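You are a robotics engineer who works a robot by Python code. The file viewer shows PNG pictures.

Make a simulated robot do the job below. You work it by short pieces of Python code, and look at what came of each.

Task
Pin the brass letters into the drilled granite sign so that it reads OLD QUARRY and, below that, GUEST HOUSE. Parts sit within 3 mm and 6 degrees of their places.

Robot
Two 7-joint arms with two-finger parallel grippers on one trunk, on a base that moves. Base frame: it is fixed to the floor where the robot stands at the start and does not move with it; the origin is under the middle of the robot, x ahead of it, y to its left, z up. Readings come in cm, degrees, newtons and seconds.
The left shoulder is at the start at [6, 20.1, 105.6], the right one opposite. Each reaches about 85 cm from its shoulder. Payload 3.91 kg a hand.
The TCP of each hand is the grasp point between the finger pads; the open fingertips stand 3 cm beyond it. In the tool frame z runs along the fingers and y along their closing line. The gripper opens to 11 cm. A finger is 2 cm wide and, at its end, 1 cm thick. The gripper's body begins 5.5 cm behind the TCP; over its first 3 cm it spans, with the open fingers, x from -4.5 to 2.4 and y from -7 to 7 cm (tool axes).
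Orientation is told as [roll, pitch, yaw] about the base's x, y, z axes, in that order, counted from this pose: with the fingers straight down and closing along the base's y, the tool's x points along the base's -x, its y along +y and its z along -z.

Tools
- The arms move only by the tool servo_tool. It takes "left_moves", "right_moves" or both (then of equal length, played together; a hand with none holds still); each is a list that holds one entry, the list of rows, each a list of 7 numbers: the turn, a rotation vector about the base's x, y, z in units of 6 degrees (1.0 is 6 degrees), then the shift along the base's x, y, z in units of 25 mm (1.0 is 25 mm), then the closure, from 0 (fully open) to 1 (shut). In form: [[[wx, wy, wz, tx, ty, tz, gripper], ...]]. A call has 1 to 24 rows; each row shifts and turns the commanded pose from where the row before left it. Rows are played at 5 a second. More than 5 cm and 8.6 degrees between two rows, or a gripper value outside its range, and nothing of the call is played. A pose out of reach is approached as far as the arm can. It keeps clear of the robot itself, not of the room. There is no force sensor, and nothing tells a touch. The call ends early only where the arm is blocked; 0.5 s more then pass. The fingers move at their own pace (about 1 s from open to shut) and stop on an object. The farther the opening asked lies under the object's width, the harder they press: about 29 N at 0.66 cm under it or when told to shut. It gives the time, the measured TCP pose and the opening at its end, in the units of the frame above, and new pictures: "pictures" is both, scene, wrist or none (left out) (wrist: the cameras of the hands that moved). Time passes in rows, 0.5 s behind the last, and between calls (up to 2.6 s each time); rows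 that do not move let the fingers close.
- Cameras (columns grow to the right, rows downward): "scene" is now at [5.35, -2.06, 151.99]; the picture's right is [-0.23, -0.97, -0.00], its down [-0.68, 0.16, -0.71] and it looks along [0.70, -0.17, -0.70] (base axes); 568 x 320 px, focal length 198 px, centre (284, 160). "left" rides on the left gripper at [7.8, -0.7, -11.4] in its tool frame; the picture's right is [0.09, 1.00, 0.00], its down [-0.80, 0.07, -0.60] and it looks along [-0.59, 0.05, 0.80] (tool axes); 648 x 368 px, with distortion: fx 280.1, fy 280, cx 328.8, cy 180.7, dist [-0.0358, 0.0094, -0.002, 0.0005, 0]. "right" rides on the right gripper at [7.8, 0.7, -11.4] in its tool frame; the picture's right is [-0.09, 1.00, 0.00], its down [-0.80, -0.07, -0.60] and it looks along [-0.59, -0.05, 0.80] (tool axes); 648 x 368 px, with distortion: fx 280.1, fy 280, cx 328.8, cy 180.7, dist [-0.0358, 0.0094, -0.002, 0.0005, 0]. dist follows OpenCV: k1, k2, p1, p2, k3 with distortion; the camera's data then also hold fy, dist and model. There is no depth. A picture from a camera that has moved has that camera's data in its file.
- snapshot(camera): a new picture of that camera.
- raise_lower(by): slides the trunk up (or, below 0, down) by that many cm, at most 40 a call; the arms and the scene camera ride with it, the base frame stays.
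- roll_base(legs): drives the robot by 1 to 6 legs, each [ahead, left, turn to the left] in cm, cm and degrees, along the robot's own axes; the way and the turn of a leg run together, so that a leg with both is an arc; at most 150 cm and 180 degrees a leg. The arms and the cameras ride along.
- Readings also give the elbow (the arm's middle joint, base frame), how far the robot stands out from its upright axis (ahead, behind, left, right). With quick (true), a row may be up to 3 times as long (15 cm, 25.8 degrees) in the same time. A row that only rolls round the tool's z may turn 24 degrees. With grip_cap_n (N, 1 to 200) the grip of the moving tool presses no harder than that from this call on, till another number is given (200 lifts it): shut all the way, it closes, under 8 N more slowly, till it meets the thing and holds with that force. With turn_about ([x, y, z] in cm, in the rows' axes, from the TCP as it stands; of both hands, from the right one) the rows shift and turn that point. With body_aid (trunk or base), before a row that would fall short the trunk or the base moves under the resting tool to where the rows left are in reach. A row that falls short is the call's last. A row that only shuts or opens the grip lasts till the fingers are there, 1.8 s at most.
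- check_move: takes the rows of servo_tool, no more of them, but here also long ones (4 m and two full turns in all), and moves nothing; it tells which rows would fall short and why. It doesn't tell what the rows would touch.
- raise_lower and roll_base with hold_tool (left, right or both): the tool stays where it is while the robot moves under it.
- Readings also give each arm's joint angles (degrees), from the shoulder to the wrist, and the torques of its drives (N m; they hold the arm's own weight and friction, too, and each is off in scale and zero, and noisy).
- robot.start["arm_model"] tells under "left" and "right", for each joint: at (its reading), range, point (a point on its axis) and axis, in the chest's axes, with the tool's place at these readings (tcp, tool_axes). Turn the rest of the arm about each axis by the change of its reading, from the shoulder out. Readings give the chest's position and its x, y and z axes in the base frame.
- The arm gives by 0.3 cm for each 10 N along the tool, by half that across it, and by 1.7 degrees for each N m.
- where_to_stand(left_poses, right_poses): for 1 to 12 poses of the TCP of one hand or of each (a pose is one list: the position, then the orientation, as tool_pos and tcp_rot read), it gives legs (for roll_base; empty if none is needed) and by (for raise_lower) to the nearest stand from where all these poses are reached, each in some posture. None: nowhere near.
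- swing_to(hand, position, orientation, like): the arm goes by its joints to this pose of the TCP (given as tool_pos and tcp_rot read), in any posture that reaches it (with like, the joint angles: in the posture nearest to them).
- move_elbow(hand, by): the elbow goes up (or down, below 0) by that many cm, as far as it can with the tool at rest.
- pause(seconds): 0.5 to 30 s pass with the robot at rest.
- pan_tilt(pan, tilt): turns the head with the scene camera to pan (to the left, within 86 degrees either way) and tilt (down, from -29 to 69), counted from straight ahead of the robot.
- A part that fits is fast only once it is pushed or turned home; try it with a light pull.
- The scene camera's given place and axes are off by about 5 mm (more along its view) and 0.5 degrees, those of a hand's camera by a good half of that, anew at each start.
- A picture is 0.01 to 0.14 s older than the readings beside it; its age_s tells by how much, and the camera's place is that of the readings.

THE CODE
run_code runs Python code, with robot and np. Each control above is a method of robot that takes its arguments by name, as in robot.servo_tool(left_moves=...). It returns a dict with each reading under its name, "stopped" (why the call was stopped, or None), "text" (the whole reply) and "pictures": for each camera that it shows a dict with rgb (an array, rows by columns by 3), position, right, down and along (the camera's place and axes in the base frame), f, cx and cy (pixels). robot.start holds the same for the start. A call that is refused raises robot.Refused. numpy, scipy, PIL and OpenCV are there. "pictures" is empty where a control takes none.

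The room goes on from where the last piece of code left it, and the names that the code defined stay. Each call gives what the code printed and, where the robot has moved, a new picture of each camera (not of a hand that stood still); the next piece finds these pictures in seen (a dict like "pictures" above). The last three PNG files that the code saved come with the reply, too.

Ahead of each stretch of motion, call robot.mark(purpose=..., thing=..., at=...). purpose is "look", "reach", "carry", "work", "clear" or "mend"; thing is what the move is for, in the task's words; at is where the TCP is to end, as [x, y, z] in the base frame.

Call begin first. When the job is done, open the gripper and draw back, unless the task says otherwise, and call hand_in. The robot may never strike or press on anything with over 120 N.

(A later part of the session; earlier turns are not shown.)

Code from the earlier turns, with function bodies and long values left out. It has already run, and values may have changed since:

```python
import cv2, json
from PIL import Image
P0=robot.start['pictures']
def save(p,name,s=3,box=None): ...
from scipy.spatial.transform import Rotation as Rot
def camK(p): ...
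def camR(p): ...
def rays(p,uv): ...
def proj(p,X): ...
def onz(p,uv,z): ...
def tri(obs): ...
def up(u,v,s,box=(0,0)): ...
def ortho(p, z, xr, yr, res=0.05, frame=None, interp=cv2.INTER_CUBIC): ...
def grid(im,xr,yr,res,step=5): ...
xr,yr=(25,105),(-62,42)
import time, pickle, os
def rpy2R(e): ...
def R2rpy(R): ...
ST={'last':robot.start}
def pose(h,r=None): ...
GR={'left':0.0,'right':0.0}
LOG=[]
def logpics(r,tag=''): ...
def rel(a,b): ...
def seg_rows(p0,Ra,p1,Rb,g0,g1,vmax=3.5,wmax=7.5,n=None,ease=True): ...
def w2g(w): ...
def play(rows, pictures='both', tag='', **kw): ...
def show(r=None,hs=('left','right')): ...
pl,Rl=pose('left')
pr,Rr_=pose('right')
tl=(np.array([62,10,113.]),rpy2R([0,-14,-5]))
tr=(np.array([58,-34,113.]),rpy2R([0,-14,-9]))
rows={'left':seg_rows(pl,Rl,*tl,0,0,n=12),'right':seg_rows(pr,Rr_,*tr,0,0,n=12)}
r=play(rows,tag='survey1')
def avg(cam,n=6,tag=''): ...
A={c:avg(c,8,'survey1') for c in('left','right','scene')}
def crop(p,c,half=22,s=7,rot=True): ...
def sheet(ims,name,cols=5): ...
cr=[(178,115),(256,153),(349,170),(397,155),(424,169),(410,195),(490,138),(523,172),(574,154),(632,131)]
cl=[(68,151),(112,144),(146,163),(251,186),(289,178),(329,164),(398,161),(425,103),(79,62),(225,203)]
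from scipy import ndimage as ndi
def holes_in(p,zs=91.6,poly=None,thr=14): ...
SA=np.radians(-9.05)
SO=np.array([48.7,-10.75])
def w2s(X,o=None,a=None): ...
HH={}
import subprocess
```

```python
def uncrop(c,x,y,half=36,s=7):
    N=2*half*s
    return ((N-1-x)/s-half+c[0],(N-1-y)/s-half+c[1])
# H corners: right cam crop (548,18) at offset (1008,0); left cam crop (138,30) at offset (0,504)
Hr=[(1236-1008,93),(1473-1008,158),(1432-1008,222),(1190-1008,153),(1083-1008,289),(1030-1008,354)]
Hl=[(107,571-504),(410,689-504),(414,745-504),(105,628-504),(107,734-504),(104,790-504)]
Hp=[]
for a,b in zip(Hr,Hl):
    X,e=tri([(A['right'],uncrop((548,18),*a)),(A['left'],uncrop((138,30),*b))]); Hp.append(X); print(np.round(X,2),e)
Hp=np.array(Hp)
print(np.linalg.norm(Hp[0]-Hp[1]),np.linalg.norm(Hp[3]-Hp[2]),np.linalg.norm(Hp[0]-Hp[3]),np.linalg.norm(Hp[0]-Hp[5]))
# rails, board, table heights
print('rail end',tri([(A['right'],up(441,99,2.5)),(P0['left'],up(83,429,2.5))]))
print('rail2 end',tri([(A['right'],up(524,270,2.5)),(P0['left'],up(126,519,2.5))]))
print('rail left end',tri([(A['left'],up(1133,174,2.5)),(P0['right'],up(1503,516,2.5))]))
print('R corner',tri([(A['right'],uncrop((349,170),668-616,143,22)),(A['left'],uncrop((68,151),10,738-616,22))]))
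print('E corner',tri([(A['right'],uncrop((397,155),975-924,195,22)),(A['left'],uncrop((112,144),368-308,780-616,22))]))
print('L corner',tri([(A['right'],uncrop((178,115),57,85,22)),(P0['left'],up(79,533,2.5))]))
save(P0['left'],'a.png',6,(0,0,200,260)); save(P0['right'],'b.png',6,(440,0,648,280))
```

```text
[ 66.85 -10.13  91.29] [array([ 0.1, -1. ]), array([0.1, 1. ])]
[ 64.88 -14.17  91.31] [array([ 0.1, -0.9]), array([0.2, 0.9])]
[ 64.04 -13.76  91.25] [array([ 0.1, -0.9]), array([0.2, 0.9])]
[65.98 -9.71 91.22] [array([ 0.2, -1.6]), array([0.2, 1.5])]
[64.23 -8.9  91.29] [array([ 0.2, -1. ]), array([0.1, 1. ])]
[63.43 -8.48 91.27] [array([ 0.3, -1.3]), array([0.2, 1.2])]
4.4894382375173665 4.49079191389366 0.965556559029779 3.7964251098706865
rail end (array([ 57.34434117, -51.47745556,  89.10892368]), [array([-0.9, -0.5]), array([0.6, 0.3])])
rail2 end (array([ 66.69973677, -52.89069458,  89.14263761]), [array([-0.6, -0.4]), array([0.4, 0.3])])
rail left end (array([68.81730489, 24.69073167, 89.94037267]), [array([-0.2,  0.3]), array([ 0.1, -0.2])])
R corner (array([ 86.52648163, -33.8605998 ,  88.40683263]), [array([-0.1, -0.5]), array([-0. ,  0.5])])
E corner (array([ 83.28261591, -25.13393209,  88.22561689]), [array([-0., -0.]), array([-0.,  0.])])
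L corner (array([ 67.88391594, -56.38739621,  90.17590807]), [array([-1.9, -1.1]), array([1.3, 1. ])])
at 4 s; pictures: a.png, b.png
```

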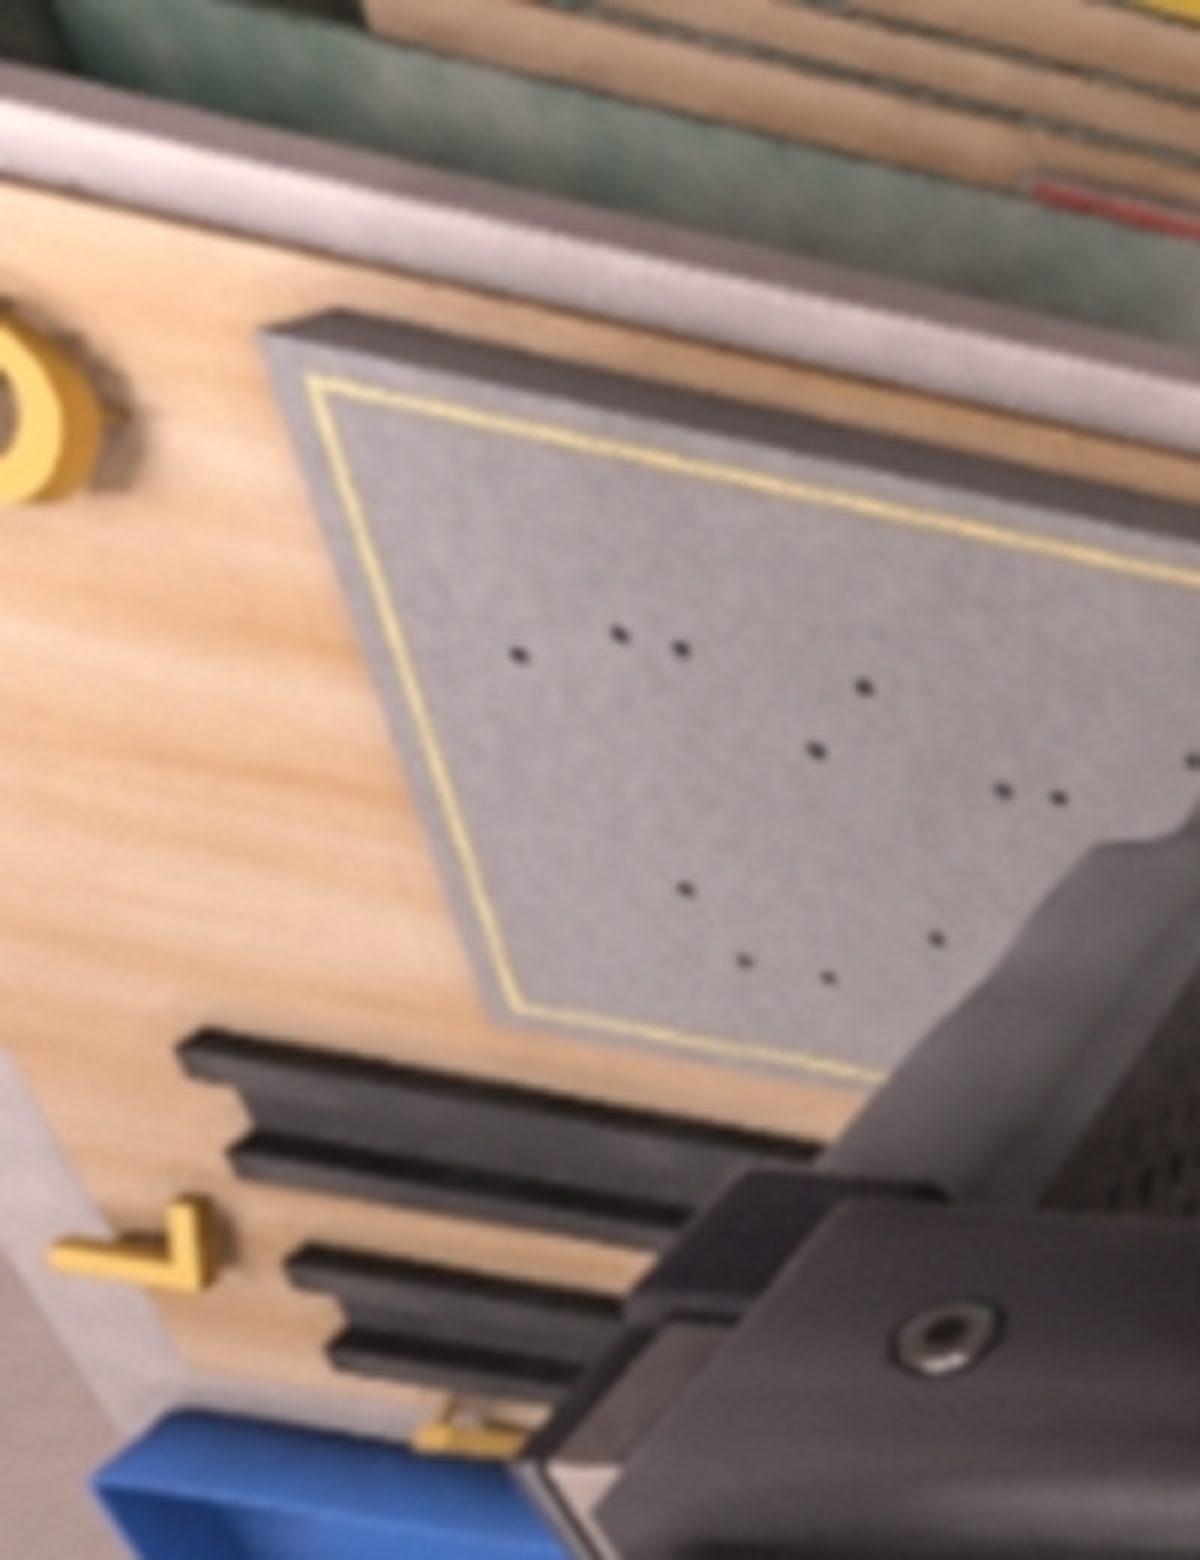

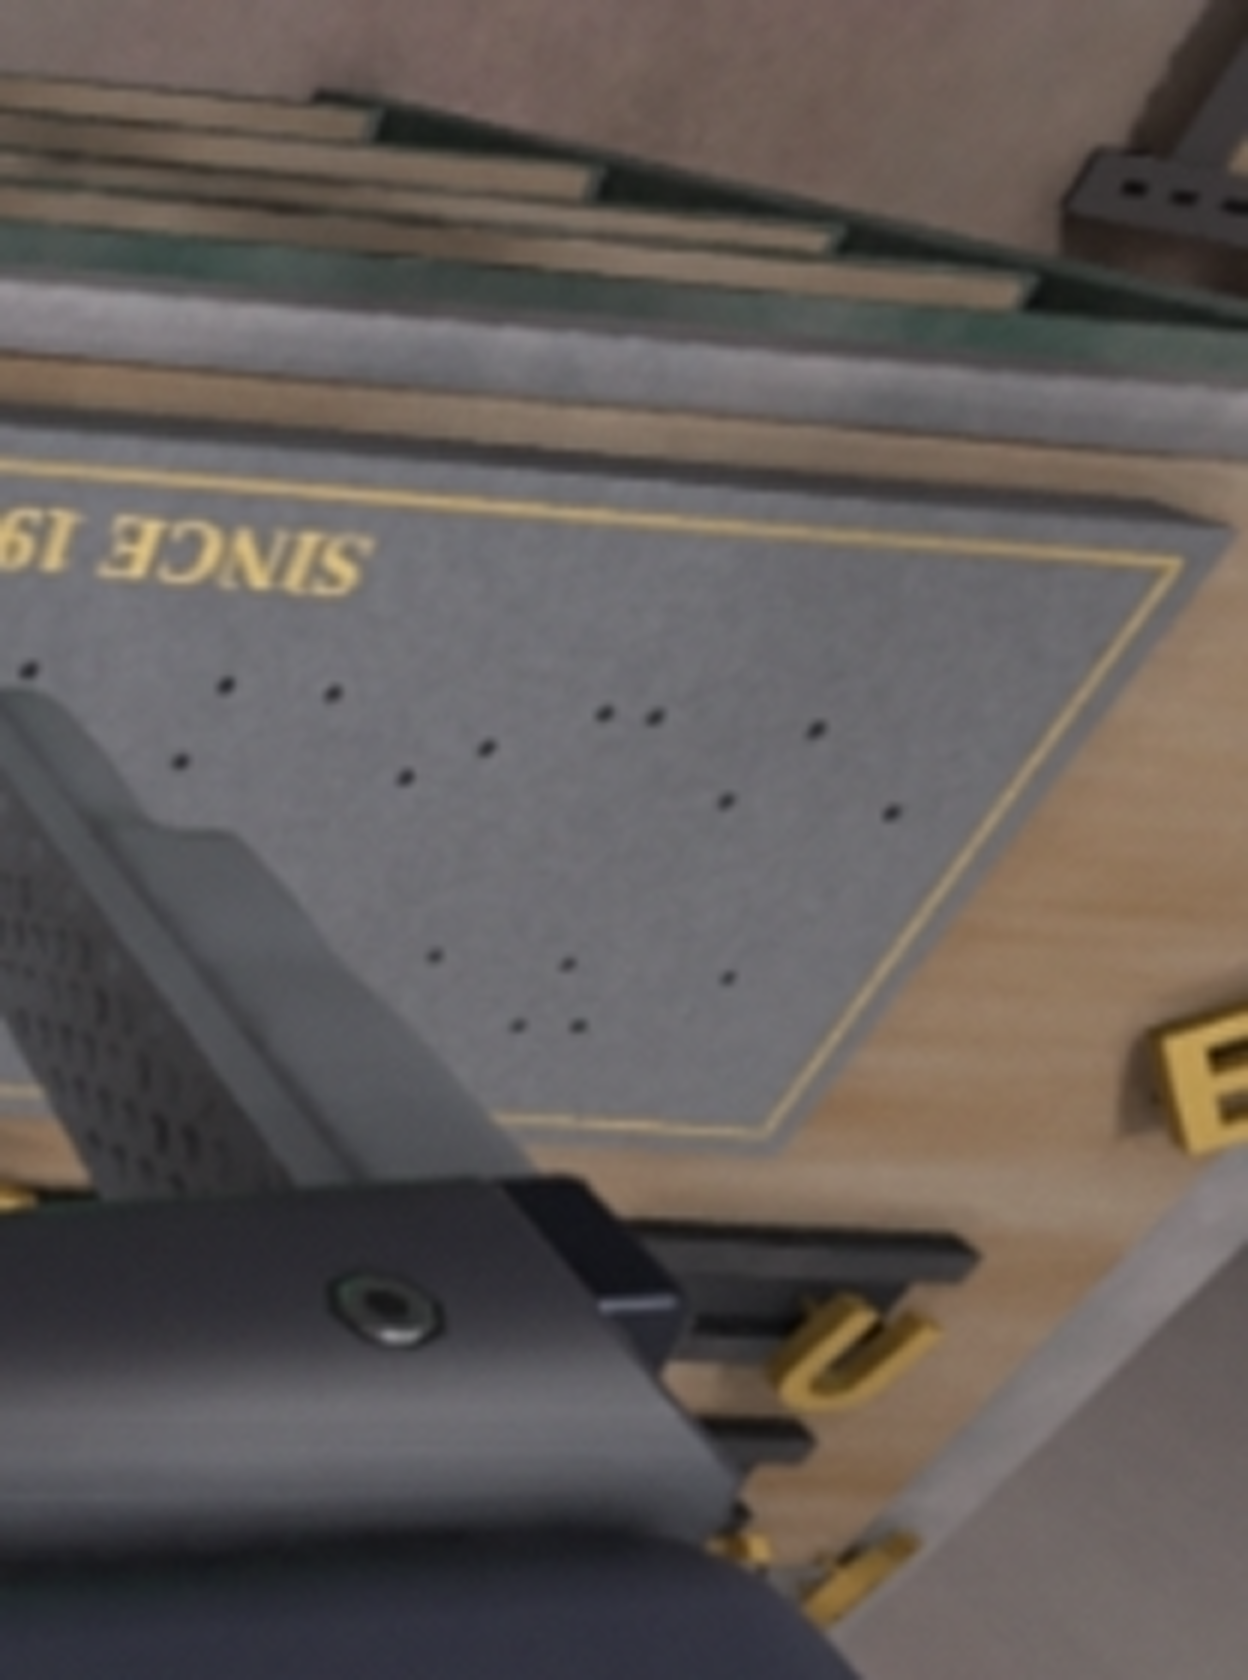

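```python
import re
GL={
'H':"M1046 0V604H432V0H137V1409H432V848H1046V1409H1341V0Z",
'E':"M137 0V1409H1245V1181H432V827H1184V599H432V228H1286V0Z",
'L':"M137 0V1409H432V228H1188V0Z",
'T':"M773 1181V0H478V1181H23V1409H1229V1181Z",
'Y':"M831 578V0H537V578L35 1409H344L682 813L1024 1409H1333Z",
'A':"M1133 0L1008 360H471L346 0H51L565 1409H913L1425 0ZM739 1192L709 1088L537 582H942L803 987L760 1123Z",
'D':"M1393 715Q1393 497 1307.5 334.5Q1222 172 1065.5 86Q909 0 707 0H137V1409H647Q1003 1409 1198 1229.5Q1393 1050 1393 715ZM1096 715Q1096 942 978 1061.5Q860 1181 641 1181H432V228H682Q872 228 984 359Q1096 490 1096 715Z",
'O':"M1507 711Q1507 491 1420 324Q1333 157 1171 68.5Q1009 -20 793 -20Q461 -20 272.5 175.5Q84 371 84 711Q84 1050 272 1240Q460 1430 795 1430Q1130 1430 1318.5 1238Q1507 1046 1507 711ZM1206 711Q1206 939 1098 1068.5Q990 1198 795 1198Q597 1198 489 1069.5Q381 941 381 711Q381 479 491.5 345.5Q602 212 793 212Q991 212 1098.5 342Q1206 472 1206 711Z",
'U':"M723 -20Q432 -20 277.5 122Q123 264 123 528V1409H418V551Q418 384 497.5 297.5Q577 211 731 211Q889 211 974 301.5Q1059 392 1059 561V1409H1354V543Q1354 275 1188.5 127.5Q1023 -20 723 -20Z",
'R':"M1105 0L778 535H432V0H137V1409H841Q1093 1409 1230 1300.5Q1367 1192 1367 989Q1367 841 1283 733.5Q1199 626 1056 592L1437 0ZM1070 977Q1070 1180 810 1180H432V764H818Q942 764 1006 820Q1070 876 1070 977Z",
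'S':"M1286 406Q1286 199 1132.5 89.5Q979 -20 682 -20Q411 -20 257 76Q103 172 59 367L344 414Q373 302 457 251.5Q541 201 690 201Q999 201 999 389Q999 449 963.5 488Q928 527 863.5 553Q799 579 616 616Q458 653 396 675.5Q334 698 284 728.5Q234 759 199 802Q164 845 144.5 903Q125 961 125 1036Q125 1227 268.5 1328.5Q412 1430 686 1430Q948 1430 1079.5 1348Q1211 1266 1249 1077L963 1038Q941 1129 873.5 1175Q806 1221 680 1221Q412 1221 412 1053Q412 998 440.5 963Q469 928 525 903.5Q581 879 752 842Q955 799 1042.5 762.5Q1130 726 1181 677.5Q1232 629 1259 561.5Q1286 494 1286 406Z",
'G':"M806 211Q921 211 1029 244.5Q1137 278 1196 330V525H852V743H1466V225Q1354 110 1174.5 45Q995 -20 798 -20Q454 -20 269 170.5Q84 361 84 711Q84 1059 270 1244.5Q456 1430 805 1430Q1301 1430 1436 1063L1164 981Q1120 1088 1026 1143Q932 1198 805 1198Q597 1198 489 1072Q381 946 381 711Q381 472 492.5 341.5Q604 211 806 211Z",
'Q':"M1507 711Q1507 432 1367.5 241.5Q1228 51 983 4Q1017 -95 1080.5 -139Q1144 -183 1259 -183Q1320 -183 1382 -173L1380 -375Q1249 -403 1128 -403Q957 -403 846 -312Q735 -221 684 -10Q399 17 241.5 207.5Q84 398 84 711Q84 1050 272 1240Q460 1430 795 1430Q1130 1430 1318.5 1238Q1507 1046 1507 711ZM1206 711Q1206 939 1098 1068.5Q990 1198 795 1198Q597 1198 489 1069.5Q381 941 381 711Q381 479 491.5 345.5Q602 212 793 212Q991 212 1098.5 342Q1206 472 1206 711Z"}
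CAP=4.5; TH=0.9; PINL=0.9; PINR=0.14
def parse(d,nq=5):
    cs=[];cur=[]
    for c,a in re.findall(r'([MLHVQZ])([^MLHVQZ]*)',d):
        a=[float(x) for x in re.findall(r'-?[\d.]+',a)]
        if c=='M': cur=[a]
        elif c=='L': cur.append(a)
        elif c=='H': cur.append([a[0],cur[-1][1]])
        elif c=='V': cur.append([cur[-1][0],a[0]])
        elif c=='Q':
            p0=np.array(cur[-1]);p1=np.array(a[:2]);p2=np.array(a[2:])
            for t in np.linspace(0,1,nq+1)[1:]: cur.append(list((1-t)**2*p0+2*t*(1-t)*p1+t*t*p2))
        else:
            c_=np.array(cur)
            if np.allclose(c_[0],c_[-1]): c_=c_[:-1]
            cs.append(c_)
    return cs
def area(c): return 0.5*np.sum(c[:,0]*np.roll(c[:,1],-1)-c[:,1]*np.roll(c[:,0],-1))
def mkglyph(ch,cap=None):
    cap=cap or CAP
    cs=parse(GL[ch]); s=cap/1409; x0=(cs[0][:,0].min()+cs[0][:,0].max())/2
    cs=[(c-[x0,704.5])*s for c in cs]
    cs=[c if (area(c)>0)==(i==0) else c[::-1] for i,c in enumerate(cs)]
    return cs
GLY={ch:mkglyph(ch) for ch in GL}
def gmask(ch,res=0.005,ext=4):
    n=int(2*ext/res); m=np.zeros((n,n),np.uint8)
    cv2.fillPoly(m,[np.round(((c+ext)/res-0.5)*16).astype(np.int32) for c in GLY[ch]],255,shift=4)
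    return m
def sdf(ch,res=0.005):
    m=gmask(ch,res)
    return (cv2.distanceTransform(m,cv2.DIST_L2,cv2.DIST_MASK_PRECISE)-cv2.distanceTransform(255-m,cv2.DIST_L2,cv2.DIST_MASK_PRECISE))*res
SDF={ch:sdf(ch) for ch in GL}
obs=dict(O=(3.6,2.1),L=(.43,2.17),D=(3.18,2.12),U=(3.3,-2.18),A=(2.11,-2.19),R=(3.27,2.18),Y=(1.19,-2.15),G=(3.61,-2.18),E=(2.69,1.19),S=(2.97,-2.18),T=(.4,2.18),H=(3.35,2.17))
for m in (0.25,0.28):
  print('margin',m)
  for ch in GL:
    yy,xx=np.nonzero(SDF[ch]>=m); P=np.c_[(xx+.5)*.005-4,(yy+.5)*.005-4]; P=P[abs(P[:,1])<=1.09]
    h=cv2.convexHull(P.astype(np.float32))[:,0]; D=np.linalg.norm(h[:,None]-h[None],axis=2); i,j=np.unravel_index(D.argmax(),D.shape)
    a,b=sorted([tuple(h[i]),tuple(h[j])]); print(ch,np.round(a,2),np.round(b,2),np.round(np.subtract(b,a),2),obs.get(ch))
for p in LOG[:6]:
    if p['cam']!='scene':
        t,R=pose(p['cam'],p['rd']); print(p['cam'],np.round(R.T@(p['position']-t),3),np.round(Rot.from_matrix(R.T@camR(p)).as_rotvec(degrees=True),2))
print('bench foot',w2s(onz(A['scene'],[up(528,735,2.5)],0)),'axis',w2s([0,0,0]))
print('top edge',w2s(onz(A['left'] if 0 else P0['right'],[up(268,57,2.5),up(1000,110,2.5)],88.5)))
```

```text
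margin 0.25
H [-1.68 -1.09] [1.68 1.09] [3.36 2.18] (3.35, 2.17)
E [-1.59 -1.09] [1.26 0.15] [2.85 1.24] (2.69, 1.19)
L [-1.43 -1.09] [-0.98  1.09] [0.45 2.18] (0.43, 2.17)
T [-0.23 -1.09] [0.22 1.09] [0.45 2.18] (0.4, 2.18)
Y [-0.22 -1.09] [1.08 1.09] [1.3  2.18] (1.19, -2.15)
A [-0.71  1.09] [ 1.51 -1.09] [ 2.22 -2.18] (2.11, -2.19)
D [-1.76 -1.09] [1.53 1.07] [3.3  2.16] (3.18, 2.12)
O [-1.8  -1.07] [1.81 1.07] [3.62 2.14] (3.6, 2.1)
U [-1.65 -1.09] [1.72 1.09] [3.38 2.18] (3.3, -2.18)
R [-1.83 -1.09] [1.59 1.09] [3.42 2.18] (3.27, 2.18)
S [-1.5   1.09] [ 1.7  -1.09] [ 3.2  -2.18] (2.97, -2.18)
G [-1.76  1.08] [ 1.96 -1.09] [ 3.72 -2.17] (3.61, -2.18)
Q [-1.79 -1.09] [1.81 1.07] [3.6  2.16] None
margin 0.28
H [-1.65 -1.09] [1.65 1.09] [3.3  2.18] (3.35, 2.17)
E [-1.56 -1.09] [1.23 0.12] [2.79 1.2 ] (2.69, 1.19)
L [-1.4  -1.09] [-1.01  1.09] [0.39 2.18] (0.43, 2.17)
T [-0.2  -1.09] [0.19 1.09] [0.39 2.18] (0.4, 2.18)
Y [-0.19 -1.09] [1.04 1.09] [1.24 2.18] (1.19, -2.15)
A [-1.47 -1.09] [0.68 1.09] [2.16 2.18] (2.11, -2.19)
D [-1.73 -1.09] [1.49 1.09] [3.22 2.18] (3.18, 2.12)
O [-1.77 -1.07] [1.78 1.07] [3.54 2.14] (3.6, 2.1)
U [-1.62 -1.09] [1.69 1.09] [3.32 2.18] (3.3, -2.18)
R [-1.8  -1.09] [1.56 1.09] [3.36 2.18] (3.27, 2.18)
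S [-1.47  1.09] [ 1.67 -1.09] [ 3.14 -2.18] (2.97, -2.18)
G [-1.72  1.08] [ 1.93 -1.09] [ 3.66 -2.17] (3.61, -2.18)
Q [-1.76 -1.08] [1.78 1.07] [3.54 2.16] None
right [  7.699   0.803 -11.415] [-27.59 -30.23  91.53]
left [  7.85   -0.66  -11.457] [-29.43 -27.1   81.78]
right [  7.697   0.67  -11.439] [-27.75 -30.07  91.44]
left [  7.962  -0.618 -11.351] [-29.47 -26.99  81.92]
bench foot [[-46.67862876  -9.30664699]] axis [[ -2.95584701 -49.78469111]]
top edge [[ 50.99890197 -12.33916385]
 [  9.9005321  -12.29605915]]
at 4 s; pictures: none, as the robot has not moved
```

```python
PINS={'H':[(-1.675,-1.09),(1.675,1.09)],'E':[(-1.52,-1.09),(1.17,0.10)],'L':[(-1.42,-1.09),(-0.99,1.09)],'T':[(-0.2,-1.09),(0.2,1.09)],
'Y':[(-1.0,1.09),(0.19,-1.09)],'A':[(-0.66,1.09),(1.45,-1.09)],'D':[(-1.71,-1.09),(1.47,1.06)],'O':[(-1.8,-1.06),(1.8,1.06)],'Q':[(-1.8,-1.06),(1.8,1.06)],
'U':[(-1.68,1.09),(1.62,-1.09)],'R':[(-1.76,-1.09),(1.51,1.09)],'S':[(-1.39,1.09),(1.58,-1.09)],'G':[(-1.7,1.09),(1.91,-1.09)]}
PINS={k:np.array(v) for k,v in PINS.items()}
SH=dict(th=0.9,pl=0.9,pr=0.14,sc=1.0)
def T4(R,t):
    T=np.eye(4);T[:3,:3]=R;T[:3,3]=t;return T
def ap(T,X): return np.asarray(X,float)@T[:3,:3].T+T[:3,3]
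inv=np.linalg.inv
def dT(d): return T4(Rot.from_rotvec(d[3:6]).as_matrix(),d[:3])
def camT(p): return T4(camR(p),np.asarray(p['position'],float))
def projc(p,Xc):
    d=p.get('dist',(0,0,0,0,0)); x=Xc[:,0]/Xc[:,2]; y=Xc[:,1]/Xc[:,2]; r2=x*x+y*y; k=1+d[0]*r2+d[1]*r2*r2
    return np.c_[p['f']*(x*k+2*d[2]*x*y+d[3]*(r2+2*x*x))+p['cx'],p.get('fy',p['f'])*(y*k+d[2]*(r2+2*y*y)+2*d[3]*x*y)+p['cy']]
GEO={}
def geo(ch):
    if ch not in GEO:
        cs=GLY[ch]; a=np.vstack(cs); b=np.vstack([np.roll(c,-1,0) for c in cs]); e=b-a
        n=np.c_[e[:,1],-e[:,0]]/np.linalg.norm(e,axis=1,keepdims=True)
        idx=np.cumsum([0]+[len(c) for c in cs]); nxt=np.concatenate([np.roll(np.arange(idx[i],idx[i+1]),-1) for i in range(len(cs))])
        prv=np.argsort(nxt); vn=(n+n[prv])/(1+np.clip((n*n[prv]).sum(1),-0.5,1))[:,None]
        GEO[ch]=(a,nxt,n,idx,vn)
    return GEO[ch]
CIRC=np.c_[np.cos(np.arange(12)*np.pi/6),np.sin(np.arange(12)*np.pi/6)]
def rlabel(p,ch,Tc,box,ss,sh,pins,dil=0.):
    a,nxt,n,idx,vn=geo(ch); a=a*sh['sc']+vn*dil; N=len(a)
    W,H=(box[2]-box[0])*ss,(box[3]-box[1])*ss
    lab=np.zeros((H,W),np.uint8)
    def px(X): return np.round(((projc(p,ap(Tc,X))-[box[0]-.5,box[1]-.5])*ss-.5)*16).clip(-1e6,1e6).astype(np.int32)
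    top=px(np.c_[a,np.zeros(N)]); bot=px(np.c_[a,np.full(N,-sh['th'])])
    c=-Tc[:3,:3].T@Tc[:3,3]
    mid=(a+a[nxt])/2; vis=((c[:2]-mid)*n).sum(1)>0
    order=[i for i in np.argsort(-np.linalg.norm(mid-c[:2],axis=1)) if vis[i]]
    def dp():
        for q in pins:
            r=sh['pr']+dil
            X=np.vstack([np.c_[q+CIRC*r,np.full(12,-sh['th'])],np.c_[q+CIRC*r,np.full(12,-sh['th']-sh['pl'])]])
            cv2.fillConvexPoly(lab,cv2.convexHull(px(X))[:,0],2,shift=4)
    if c[2]>-sh['th']: dp()
    for i in order: cv2.fillConvexPoly(lab,np.array([top[i],top[nxt[i]],bot[nxt[i]],bot[i]]),int(3+i),shift=4)
    if c[2]>0: cv2.fillPoly(lab,[top[idx[i]:idx[i+1]] for i in range(len(idx)-1)],1,shift=4)
    if c[2]<-sh['th']:
        cv2.fillPoly(lab,[bot[idx[i]:idx[i+1]] for i in range(len(idx)-1)],1,shift=4); dp()
    return lab
def down(lab,lut,ss,sig):
    l=np.zeros((256,1,lut.shape[1]),np.float32); l[:len(lut),0]=lut
    outs=[]
    for k in range(0,lut.shape[1],4):
        lk=np.ascontiguousarray(l[:,:,k:k+4]); c=lk.shape[2]
        im=cv2.LUT(cv2.merge([lab]*c),lk)
        im=cv2.resize(im,(lab.shape[1]//ss,lab.shape[0]//ss),interpolation=cv2.INTER_AREA)
        im=cv2.GaussianBlur(im,(0,0),sig); outs.append(im.reshape(im.shape[0],im.shape[1],-1))
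    return np.concatenate(outs,2)
def basis(ch):
    a,nxt,n,idx,vn=geo(ch); B=np.zeros((3+len(a),7),np.float32); B[1,0]=1; B[2,1]=1
    B[3:,2]=1;B[3:,3]=n[:,0];B[3:,4]=n[:,1];B[3:,5]=n[:,0]**2-n[:,1]**2;B[3:,6]=2*n[:,0]*n[:,1]
    return B
CM=np.array([[.17,.25,.08],[.5,.5,-1.0],[.5,-.5,0]],np.float32)   # weighted luma, yellow, red-green
SIG={'left':0.9,'right':0.85,'scene':0.6}
def bbox(p,ch,Tc,m=8):
    a=geo(ch)[0]; X=np.vstack([np.c_[a,np.zeros(len(a))],np.c_[a,np.full(len(a),-SH['th'])],np.c_[PINS[ch],[-SH['th']-SH['pl']]*2]])
    uv=projc(p,ap(Tc,X)); h,w=p['rgb'].shape[:2]
    return [int(max(0,uv[:,0].min()-m)),int(max(0,uv[:,1].min()-m)),int(min(w,uv[:,0].max()+m+1)),int(min(h,uv[:,1].max()+m+1))]
def fit(ch,T,views,iters=10,free=(),sh=None,pins=None,extra=0.,prior=None,verbose=False,param=None,x0=None,steps=None):
    # views: list of picture dicts (optional 'occ' mask of hidden pixels, 'Tw' camera pose override)
    sh=dict(sh or SH); pins=np.array(PINS[ch] if pins is None else pins,float); T=T.copy(); B=basis(ch); dil=0.
    xs=None if x0 is None else np.array(x0,float)
    npz=6 if param is None else len(xs)
    def state(d):
        T_=T@dT(d[:6]) if param is None else param(xs+d[:npz]); s_=dict(sh); p_=pins.copy(); dl=dil
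        for k,f in enumerate(free):
            v=d[npz+k]
            if f=='dil': dl=dil+v
            elif f in s_: s_[f]+=v
            else: p_[int(f[1]),'xy'.index(f[2])]+=v
        return T_,s_,p_,dl
    n=npz+len(free)
    for it in range(iters):
        Hs=np.zeros((n,n)); gs=np.zeros(n); cost=[]; dbg=[]
        T0,s0,p0,d0=state(np.zeros(n))
        for p in views:
            Wc=inv(p.get('Tw',camT(p))); Tc=Wc@T0
            ex=extra*max(0,1-it/max(1,iters-3)); sig=np.hypot(SIG[p['cam']],ex)
            box=bbox(p,ch,Tc,int(7+2.5*ex))
            if box[2]-box[0]<8 or box[3]-box[1]<8: continue
            ss=4 if box[2]-box[0]>70 else 6
            I=np.asarray(p['rgb'],np.float32)[box[1]:box[3],box[0]:box[2]]@CM.T
            if ex>0.2: I=cv2.GaussianBlur(I,(0,0),ex)
            lab=rlabel(p,ch,Tc,box,ss,s0,p0,d0); M=down(lab,B,ss,sig); al=M[...,:3].sum(2)
            ok=np.ones(al.shape,bool) if p.get('occ') is None else ~p['occ'][box[1]:box[3],box[0]:box[2]]
            lum=np.asarray(p['rgb'],np.float32)[box[1]:box[3],box[0]:box[2]]
            gold=(lum[...,1]-lum[...,2])/(lum[...,1]+12)
            wb=((al<0.02)&ok).astype(np.float32)*np.where(gold>0.36,0.01,1).astype(np.float32)
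            num=0;den=0
            for s_,w_ in((1.2,1),(3,0.02),(9,0.0005)):
                num=num+w_*cv2.GaussianBlur(I*wb[...,None],(0,0),s_); den=den+w_*cv2.GaussianBlur(wb,(0,0),s_)
            Bg=num/(den[...,None]+1e-12)
            yy,xx=np.mgrid[0:al.shape[0],0:al.shape[1]]; xx=xx/al.shape[1]-.5; yy=yy/al.shape[0]-.5
            Mx=np.concatenate([M,(M[...,0]*xx)[...,None],(M[...,0]*yy)[...,None]],2)
            sel=ok&(al>0.004); Am=Mx[sel].astype(float); Y=(I-(1-al)[...,None]*Bg)[sel]
            if sel.sum()<30: continue
            gm=sel&(gold>0.42); c0=np.zeros((9,3)); c0[:3]=np.median(I[gm],0) if gm.sum()>10 else np.array([170,130,50])@CM.T
            w=np.ones(len(Am)); reg=np.diag([.1,3,.1,.5,.5,2,2,3,3])*(1+10*ex)
            for _ in range(2):
                C=c0+np.linalg.solve((Am*w[:,None]).T@Am+reg,(Am*w[:,None]).T@(Y-Am@c0)); r=Y-Am@C
                w=1/(1+(r*r).sum(1)/(12+12*ex)**2)
            lut=np.c_[B@C[:7],B[:,:3].sum(1)].astype(np.float32)
            pxcm=p['f']/Tc[2,3]; h=(0.45+0.3*ex)/pxcm
            st=([h,h,h*1.5,h/1.5,h/1.5,h/2] if param is None else [h*s for s in steps])+[h/2 if f=='sc' else h*(.6 if f in('dil','pr') else 1) for f in free]
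            J=[]
            for k in range(n):
                o=[]
                for sg in(1,-1):
                    d=np.zeros(n); d[k]=sg*st[k]; T_,s_,p_,dl=state(d)
                    im=down(rlabel(p,ch,Wc@T_,box,ss,s_,p_,dl),lut,ss,sig)[sel]; o.append(im[:,:3]-im[:,3:]*Bg[sel])
                J.append(((o[0]-o[1])/(2*st[k])).ravel())
            J=np.array(J,float).T; w3=np.repeat(w,3)*p.get('wt',1)
            Hs+=(J*w3[:,None]).T@J; gs+=(J*w3[:,None]).T@r.ravel()
            cost.append(float(np.sqrt((r*r).sum(1)).mean()))
        Hs/=150.; gs/=150.
        Hr=Hs+np.eye(n)*1.0
        if prior is not None:
            Tp,sg=prior; e=inv(T)@Tp; e=np.r_[e[:3,3],Rot.from_matrix(e[:3,:3]).as_rotvec()]; Wp=1/np.array(sg,float)**2
            Hr[:6,:6]+=np.diag(Wp); gs[:6]+=Wp*e
        d=np.linalg.solve(Hr+1e-3*np.diag(np.diag(Hr)),gs)
        T,sh,pins,dil=state(d)
        if param is not None: xs=xs+d[:npz]
        if verbose: print(it,np.round(cost,1),np.round(d,3))
    return dict(ch=ch,T=T,sh=sh,pins=pins,dil=dil,cost=np.round(cost,1),sd=np.sqrt(np.diag(inv(Hr))),x=xs,H=Hs)
def overlay(p,ch,T,sh=None,pins=None,size=480,m=14,both=False):
    sh=sh or SH; pins=PINS[ch] if pins is None else pins
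    Tc=inv(p.get('Tw',camT(p)))@T; box=bbox(p,ch,Tc,m)
    if box[2]-box[0]<4 or box[3]-box[1]<4: return np.zeros((10,10,3),np.uint8)
    ss=max(1,int(size/max(box[2]-box[0],box[3]-box[1])))
    im=cv2.resize(np.clip(p['rgb'],0,255).astype(np.uint8)[box[1]:box[3],box[0]:box[2]],None,fx=ss,fy=ss,interpolation=cv2.INTER_CUBIC); raw=im.copy()
    lab=np.minimum(rlabel(p,ch,Tc,box,ss,sh,pins),3); e=(lab!=np.roll(lab,1,0))|(lab!=np.roll(lab,1,1)); im[e]=(0,0,255)
    if both: im=np.hstack([im,raw])
    return im[::-1,::-1].copy() if p['cam']!='scene' else im
def mkT(pos,upaz,tilt=0,tiltaz=0,flip=False):
    # upaz: azimuth (deg) of letter's up; normal leans by tilt toward tiltaz
    R=Rot.from_euler('z',upaz-90,degrees=True).as_matrix()
    if flip: R=R@np.diag([-1.,1,-1])
    ax=np.array([-np.sin(np.radians(tiltaz)),np.cos(np.radians(tiltaz)),0])
    return T4(Rot.from_rotvec(ax*tilt,degrees=True).as_matrix()@R,pos)
def desc(T):
    n=T[:3,2]; 
    return 'pos %s upaz %.1f tilt %.1f toward %.0f'%(np.round(T[:3,3],2),np.degrees(np.arctan2(T[1,1],T[0,1])),np.degrees(np.arccos(n[2])),np.degrees(np.arctan2(n[1],n[0])))
t0=time.time()
TH_=mkT([64.15,-11.3,91.25],64)
ims=[]
for c in('left','right'):
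    f=fit('H',TH_,[A[c]],12,free=('th','dil'),extra=2); print(desc(f['T']),f['sh'],f['dil'],f['cost'],np.round(f['sd'],3),time.time()-t0)
    ims.append(overlay(A[c],'H',f['T'],f['sh']))
Td=mkT(onz(P0['right'],[(221,79)],90)[0],160,20,-120)
f=fit('D',Td,[P0['right']|{'cam':'right'}],14,free=('dil',),extra=2); print(desc(f['T']),f['cost'],np.round(f['sd'],3)); ims.append(overlay(LOG[1],'D',f['T']))
sheet(ims,'a.png',3)
```

```text
pos [ 63.97 -11.23  91.39] upaz 65.1 tilt 1.7 toward -108 {'th': np.float64(0.7356477590649303), 'pl': 0.9, 'pr': 0.14, 'sc': 1.0} 0.011446212830533835 [6.9] [0.024 0.018 0.036 0.004 0.003 0.003 0.012 0.004] 0.5195095539093018
pos [ 64.41 -11.14  90.86] upaz 64.7 tilt 3.0 toward -128 {'th': np.float64(0.8246229691721186), 'pl': 0.9, 'pr': 0.14, 'sc': 1.0} 0.005276354107083793 [4.7] [0.007 0.029 0.04  0.006 0.005 0.002 0.022 0.003] 0.9082715511322021
pos [ 37.31 -44.78  90.74] upaz 149.4 tilt 17.3 toward -172 [4.2] [0.027 0.014 0.067 0.009 0.008 0.007 0.004]
at 4 s; pictures: a.png
```

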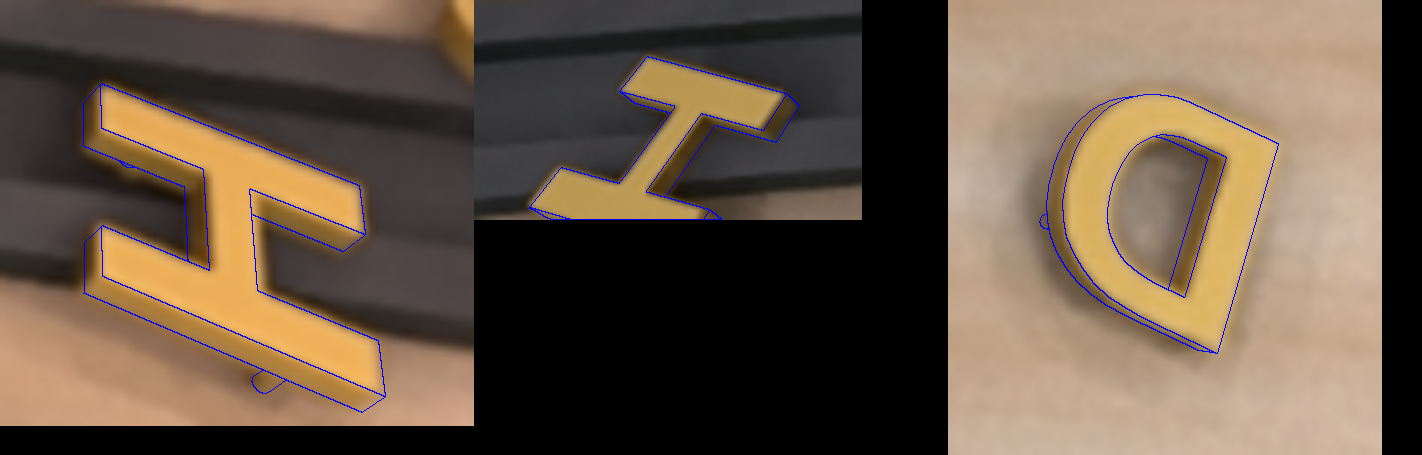

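```python
SH['th']=0.8
def toolT(h,rd=None):
    t,R=pose(h,rd); return T4(R,t)
def meanT(Ts):
    return T4(Rot.from_matrix([T[:3,:3] for T in Ts]).mean().as_matrix(),np.mean([T[:3,3] for T in Ts],0))
HE={h:meanT([inv(toolT(h,p['rd']))@camT(p) for p in LOG[:6] if p['cam']==h]) for h in('left','right')}
def boxpts(x,y,z): return np.array([[a,b,c] for a in x for b in y for c in z],float)
def finger_boxes(w):
    o=[]
    for s in(1,-1):
        o.append(boxpts((-1,1),(s*w/2,s*(w/2+1)),(3,-0.2)))
        o.append(boxpts((-1.2,1.2),(s*w/2,s*(w/2+1.6)),(-0.2,-5.5)))
    return o
def occmask(p,w=None,grow=2):
    h=p['cam']; w=p['rd'][h+'_width'] if w is None else w
    m=np.zeros(p['rgb'].shape[:2],np.uint8); Ci=inv(HE[h])
    for b in finger_boxes(w):
        cv2.fillConvexPoly(m,cv2.convexHull(np.round(projc(p,ap(Ci,b))).astype(np.int32))[:,0],1)
    poly={'right':[(128,219),(150,216),(540,195),(555,218),(565,255),(647,340),(647,367),(55,367),(108,268)],'left':[(103,218),(122,195),(520,222),(538,245),(552,280),(608,367),(15,367),(84,243)]}[h]
    cv2.fillPoly(m,[np.array(poly,np.int32)],1)
    return cv2.dilate(m,np.ones((2*grow+1,2*grow+1),np.uint8))>0
ims=[]
for c in('right','left'):
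    p=A[c]; im=cv2.resize(np.clip(p['rgb']*1.5,0,255).astype(np.uint8),None,fx=2.5,fy=2.5,interpolation=cv2.INTER_CUBIC)
    for b in finger_boxes(11):
        uv=(projc(p,ap(inv(HE[c]),b))+.5)*2.5-.5
        for i in range(8):
            for j in(1,2,4):
                if i<i^j: cv2.line(im,tuple(uv[i].round().astype(int)),tuple(uv[i^j].round().astype(int)),(0,255,0),1)
    ims.append(im[220:720])
sheet(ims,'a.png',1)
for p in LOG:
    if p['cam']!='scene': p['occ']=occmask(p)
```

```text
at 4 s; pictures: a.png
```

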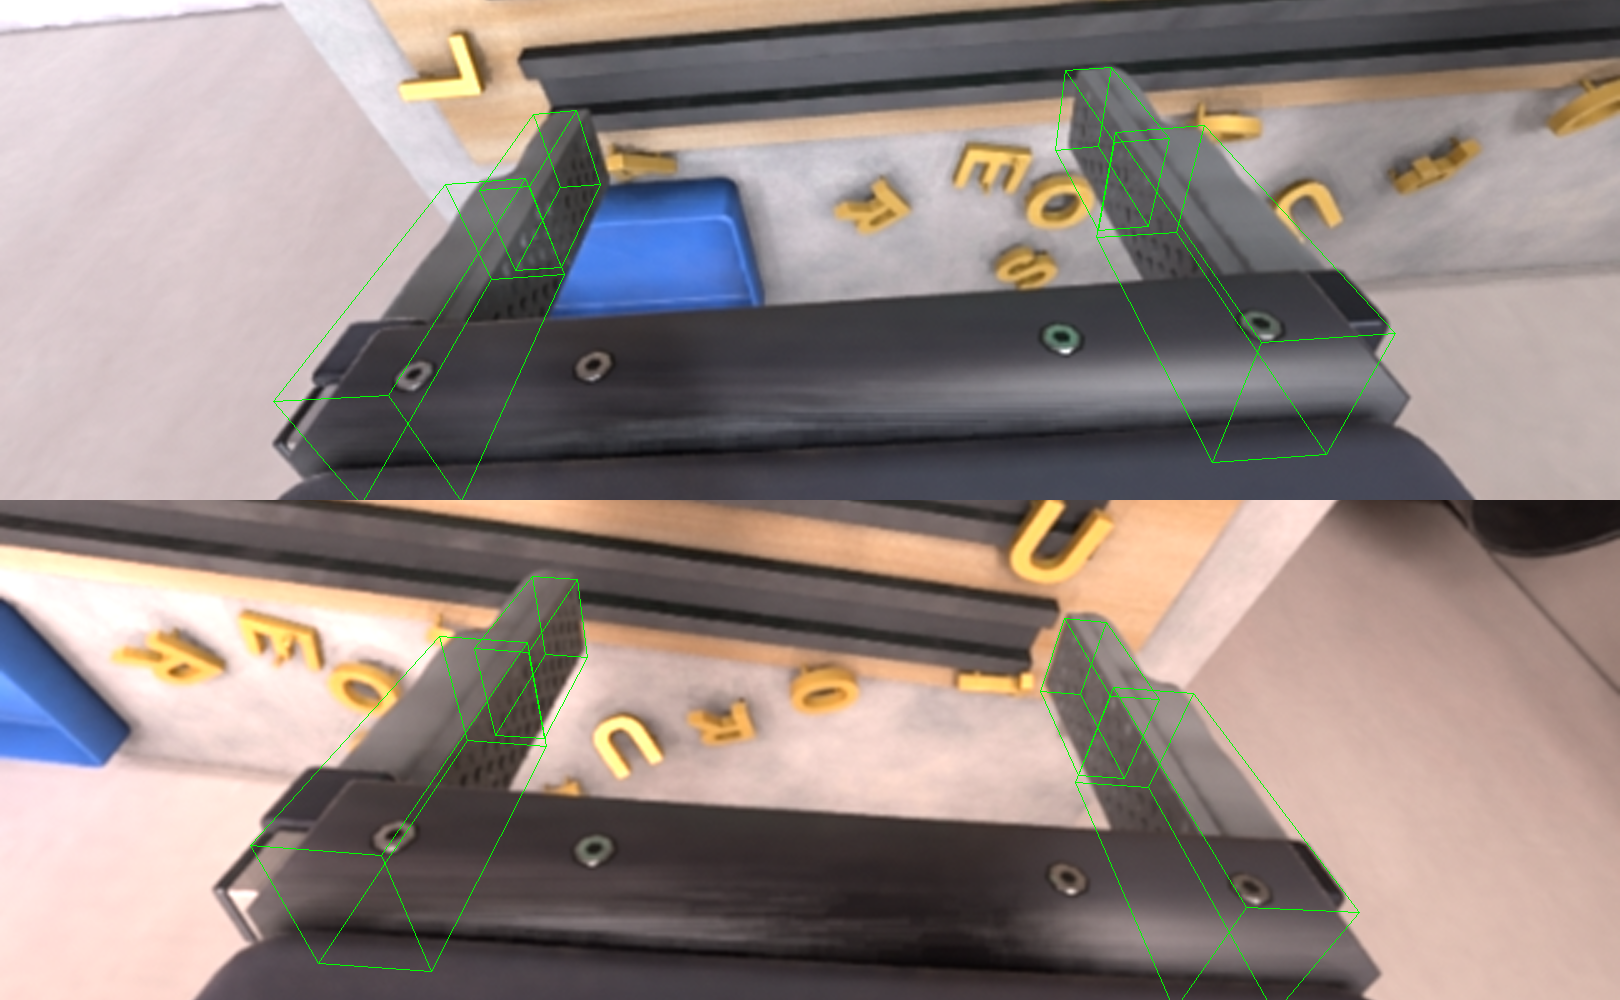

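```python
def restT(ch,side):
    # letter pose resting on z=0, origin above (0,0); side=+-1, or 0 = face down
    if side==0: return T4(np.diag([-1.,1,-1]),[0,0,0])
    P=PINS[ch]; e=P[1]-P[0]; e/=np.linalg.norm(e); n=side*np.array([-e[1],e[0]])
    d=((GLY[ch][0]-P[0])@n).max(); ang=np.arctan2(SH['pl'],d-SH['pr'])
    R=Rot.from_rotvec(np.r_[-n[1],n[0],0]*ang).as_matrix()
    z=-(R@np.r_[P[0]+n*SH['pr'],-SH['th']-SH['pl']])[2]
    return T4(R,[0,0,z])
def restpose(ch,side,x):
    return T4(Rot.from_euler('z',x[3]).as_matrix(),x[:3])@restT(ch,side)
def goldmap(p):
    I=np.asarray(p['rgb'],np.float32); g=(I[...,1]-I[...,2])/(I[...,1]+12)
    lo,hi={'left':(.26,.46),'right':(.24,.44),'scene':(.27,.47)}[p['cam']]
    return np.clip((g-lo)/(hi-lo),0,1)
def search(ch,views,uv,zt=88.0,sides=(1,-1),top=4,step=10):
    p=views[0]; out=[]
    gms=[goldmap(q) for q in views]
    for side in sides:
        rT=restT(ch,side); c=onz(p,[uv],zt+rT[2,3]-0.4*np.sign(abs(side)))[0]
        for yaw in np.radians(np.arange(0,360,step)):
            x=np.array([c[0],c[1],zt,yaw]); T=restpose(ch,side,x); sc=0
            for k,q in enumerate(views):
                Tc=inv(q.get('Tw',camT(q)))@T; box=bbox(q,ch,Tc,3); m=9
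                al=down(rlabel(q,ch,Tc,box,2,SH,PINS[ch]),np.r_[0,np.ones(250)][:,None].astype(np.float32),2,0.8)[...,0]
                G=np.pad(gms[k],m)[box[1]:box[3]+2*m,box[0]:box[2]+2*m]
                ok=np.pad(np.ones(gms[k].shape,np.float32) if q.get('occ') is None else (~q['occ']).astype(np.float32),m)[box[1]:box[3]+2*m,box[0]:box[2]+2*m]
                R_=cv2.matchTemplate(((2*G-1)*ok).astype(np.float32),al,cv2.TM_CCORR); j=np.unravel_index(R_.argmax(),R_.shape); sc+=R_.max()
                if k==0:
                    o=proj(q,T[:3,3])[0]+[j[1]-m,j[0]-m]; x[:2]=onz(q,[o],T[2,3])[0][:2]
            out.append((sc,side,x))
    out.sort(key=lambda a:-a[0]); res=[]
    for o in out:
        if all(o[1]!=r[1] or abs((o[2][3]-r[2][3]+np.pi)%(2*np.pi)-np.pi)>0.5 for r in res): res.append(o)
        if len(res)>=top: break
    return res
def tryfit(chs,views,uv,zt=88.0,sides=(1,-1),top=3):
    res=[]
    for ch in chs:
        for sc,side,x in search(ch,views,uv,zt,sides,top):
            f=fit(ch,restpose(ch,side,x),views[:1],7,param=lambda y:restpose(ch,side,np.r_[y[0],y[1],zt,y[2]]),x0=x[[0,1,3]],steps=[1,1,.5],extra=1)
            f['side']=side; f['sc']=sc; res.append(f)
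    res.sort(key=lambda f:-f['sc']/max(r['sc'] for r in res)*6+f['cost'][0]) if False else None
    return res
AL,AR,AS=A['left'],A['right'],A['scene']
cand={}
t0=time.time()
for nm,chs,vs,uv,sides in [('R1','R',[AR,AL],(349,170),(1,-1)),('E2','E',[AR,AL],(397,155),(0,)),('O1','O',[AR,AL],(424,169),(1,)),('S2','S',[AR],(410,195),(1,-1)),('U3','U',[AL,AR],(251,186),(1,-1)),('R2','R',[AL,AR],(289,178),(1,-1)),('O2','OQG',[AL,AR],(329,164),(1,-1)),('L','L',[AR,LOG[2]],(178,115),(1,-1))]:
    cand[nm]=(tryfit(chs,vs,uv,88.0,sides,2 if len(chs)>1 else 3),vs)
    for f in cand[nm][0]: print(nm,f['ch'],f['side'],round(f['sc']),f['cost'],desc(f['T']))
print(time.time()-t0)
ims=[]
for nm,(fs,vs) in cand.items():
    f=min(fs,key=lambda f:f['cost'][0]-f['sc']/30)
    ims+= [overlay(vs[0],f['ch'],f['T'],size=380,m=8),overlay(vs[-1],f['ch'],f['T'],size=380,m=8)]
sheet(ims,'a.png',4)
```

```text
R1 R 1 253 [4.3] pos [ 85.07 -36.26  89.68] upaz 16.6 tilt 17.7 toward 52
R1 R -1 244 [11.1] pos [ 85.48 -36.37  89.65] upaz 119.1 tilt 17.0 toward -26
R1 R 1 233 [13.1] pos [ 84.98 -36.39  89.68] upaz -60.4 tilt 17.7 toward -25
E2 E 0 141 [4.1] pos [ 83.81 -27.82  88.  ] upaz -111.6 tilt 180.0 toward 0
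E2 E 0 8 [4.3] pos [ 83.79 -27.81  88.  ] upaz -111.8 tilt 180.0 toward 0
E2 E 0 1 [4.5] pos [ 83.8  -27.83  88.  ] upaz -110.9 tilt 180.0 toward 0
O1 O 1 126 [9.4] pos [ 87.43 -23.22  89.63] upaz 73.0 tilt 21.9 toward 105
O1 O 1 118 [12.9] pos [ 87.83 -23.35  89.63] upaz -129.0 tilt 21.9 toward -97
O1 O 1 113 [8.4] pos [ 87.49 -23.17  89.63] upaz 81.2 tilt 21.9 toward 114
S2 S -1 123 [9.4] pos [ 95.26 -26.03  89.62] upaz 158.1 tilt 21.2 toward -60
S2 S 1 121 [8.9] pos [ 95.26 -26.05  89.65] upaz -27.4 tilt 22.0 toward -66
S2 S -1 112 [10.5] pos [ 95.3  -25.89  89.62] upaz -155.0 tilt 21.2 toward -13
U3 U -1 10 [4.5] pos [92.79 -5.51 89.63] upaz 26.3 tilt 22.0 toward 171
U3 U 1 -38 [15.9] pos [92.06 -5.4  89.66] upaz -1.7 tilt 17.6 toward -36
U3 U 1 -54 [15.7] pos [91.95 -5.27 89.66] upaz -10.2 tilt 17.6 toward -45
R2 R 1 104 [4.5] pos [90.7   2.22 89.68] upaz 4.4 tilt 17.7 toward 39
R2 R -1 54 [12.2] pos [90.98  2.49 89.65] upaz -178.7 tilt 17.0 toward 36
R2 R 1 11 [4.5] pos [90.69  2.22 89.68] upaz 4.5 tilt 17.7 toward 39
O2 O 1 381 [6.2] pos [86.98  9.7  89.63] upaz 8.5 tilt 21.9 toward 41
O2 O -1 380 [6.3] pos [86.99  9.71 89.63] upaz -172.2 tilt 22.1 toward 40
O2 Q 1 367 [7.6] pos [87.18  9.69 89.63] upaz -6.3 tilt 21.9 toward 26
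O2 Q 1 323 [8.1] pos [87.22  9.62 89.63] upaz -25.7 tilt 21.9 toward 7
O2 G 1 366 [8.] pos [86.86  9.75 89.65] upaz 75.9 tilt 21.8 toward 43
O2 G -1 365 [8.8] pos [87.05  9.72 89.61] upaz -106.8 tilt 21.7 toward 40
L L -1 116 [4.5] pos [ 66.45 -58.48  89.35] upaz -101.5 tilt 16.1 toward 158
L L 1 72 [8.1] pos [ 67.58 -59.47  90.11] upaz -94.0 tilt 49.8 toward -11
L L 1 -21 [19.8] pos [ 67.98 -58.67  90.11] upaz -55.4 tilt 49.8 toward 27
8.930515050888062
at 4 s; pictures: a.png
```

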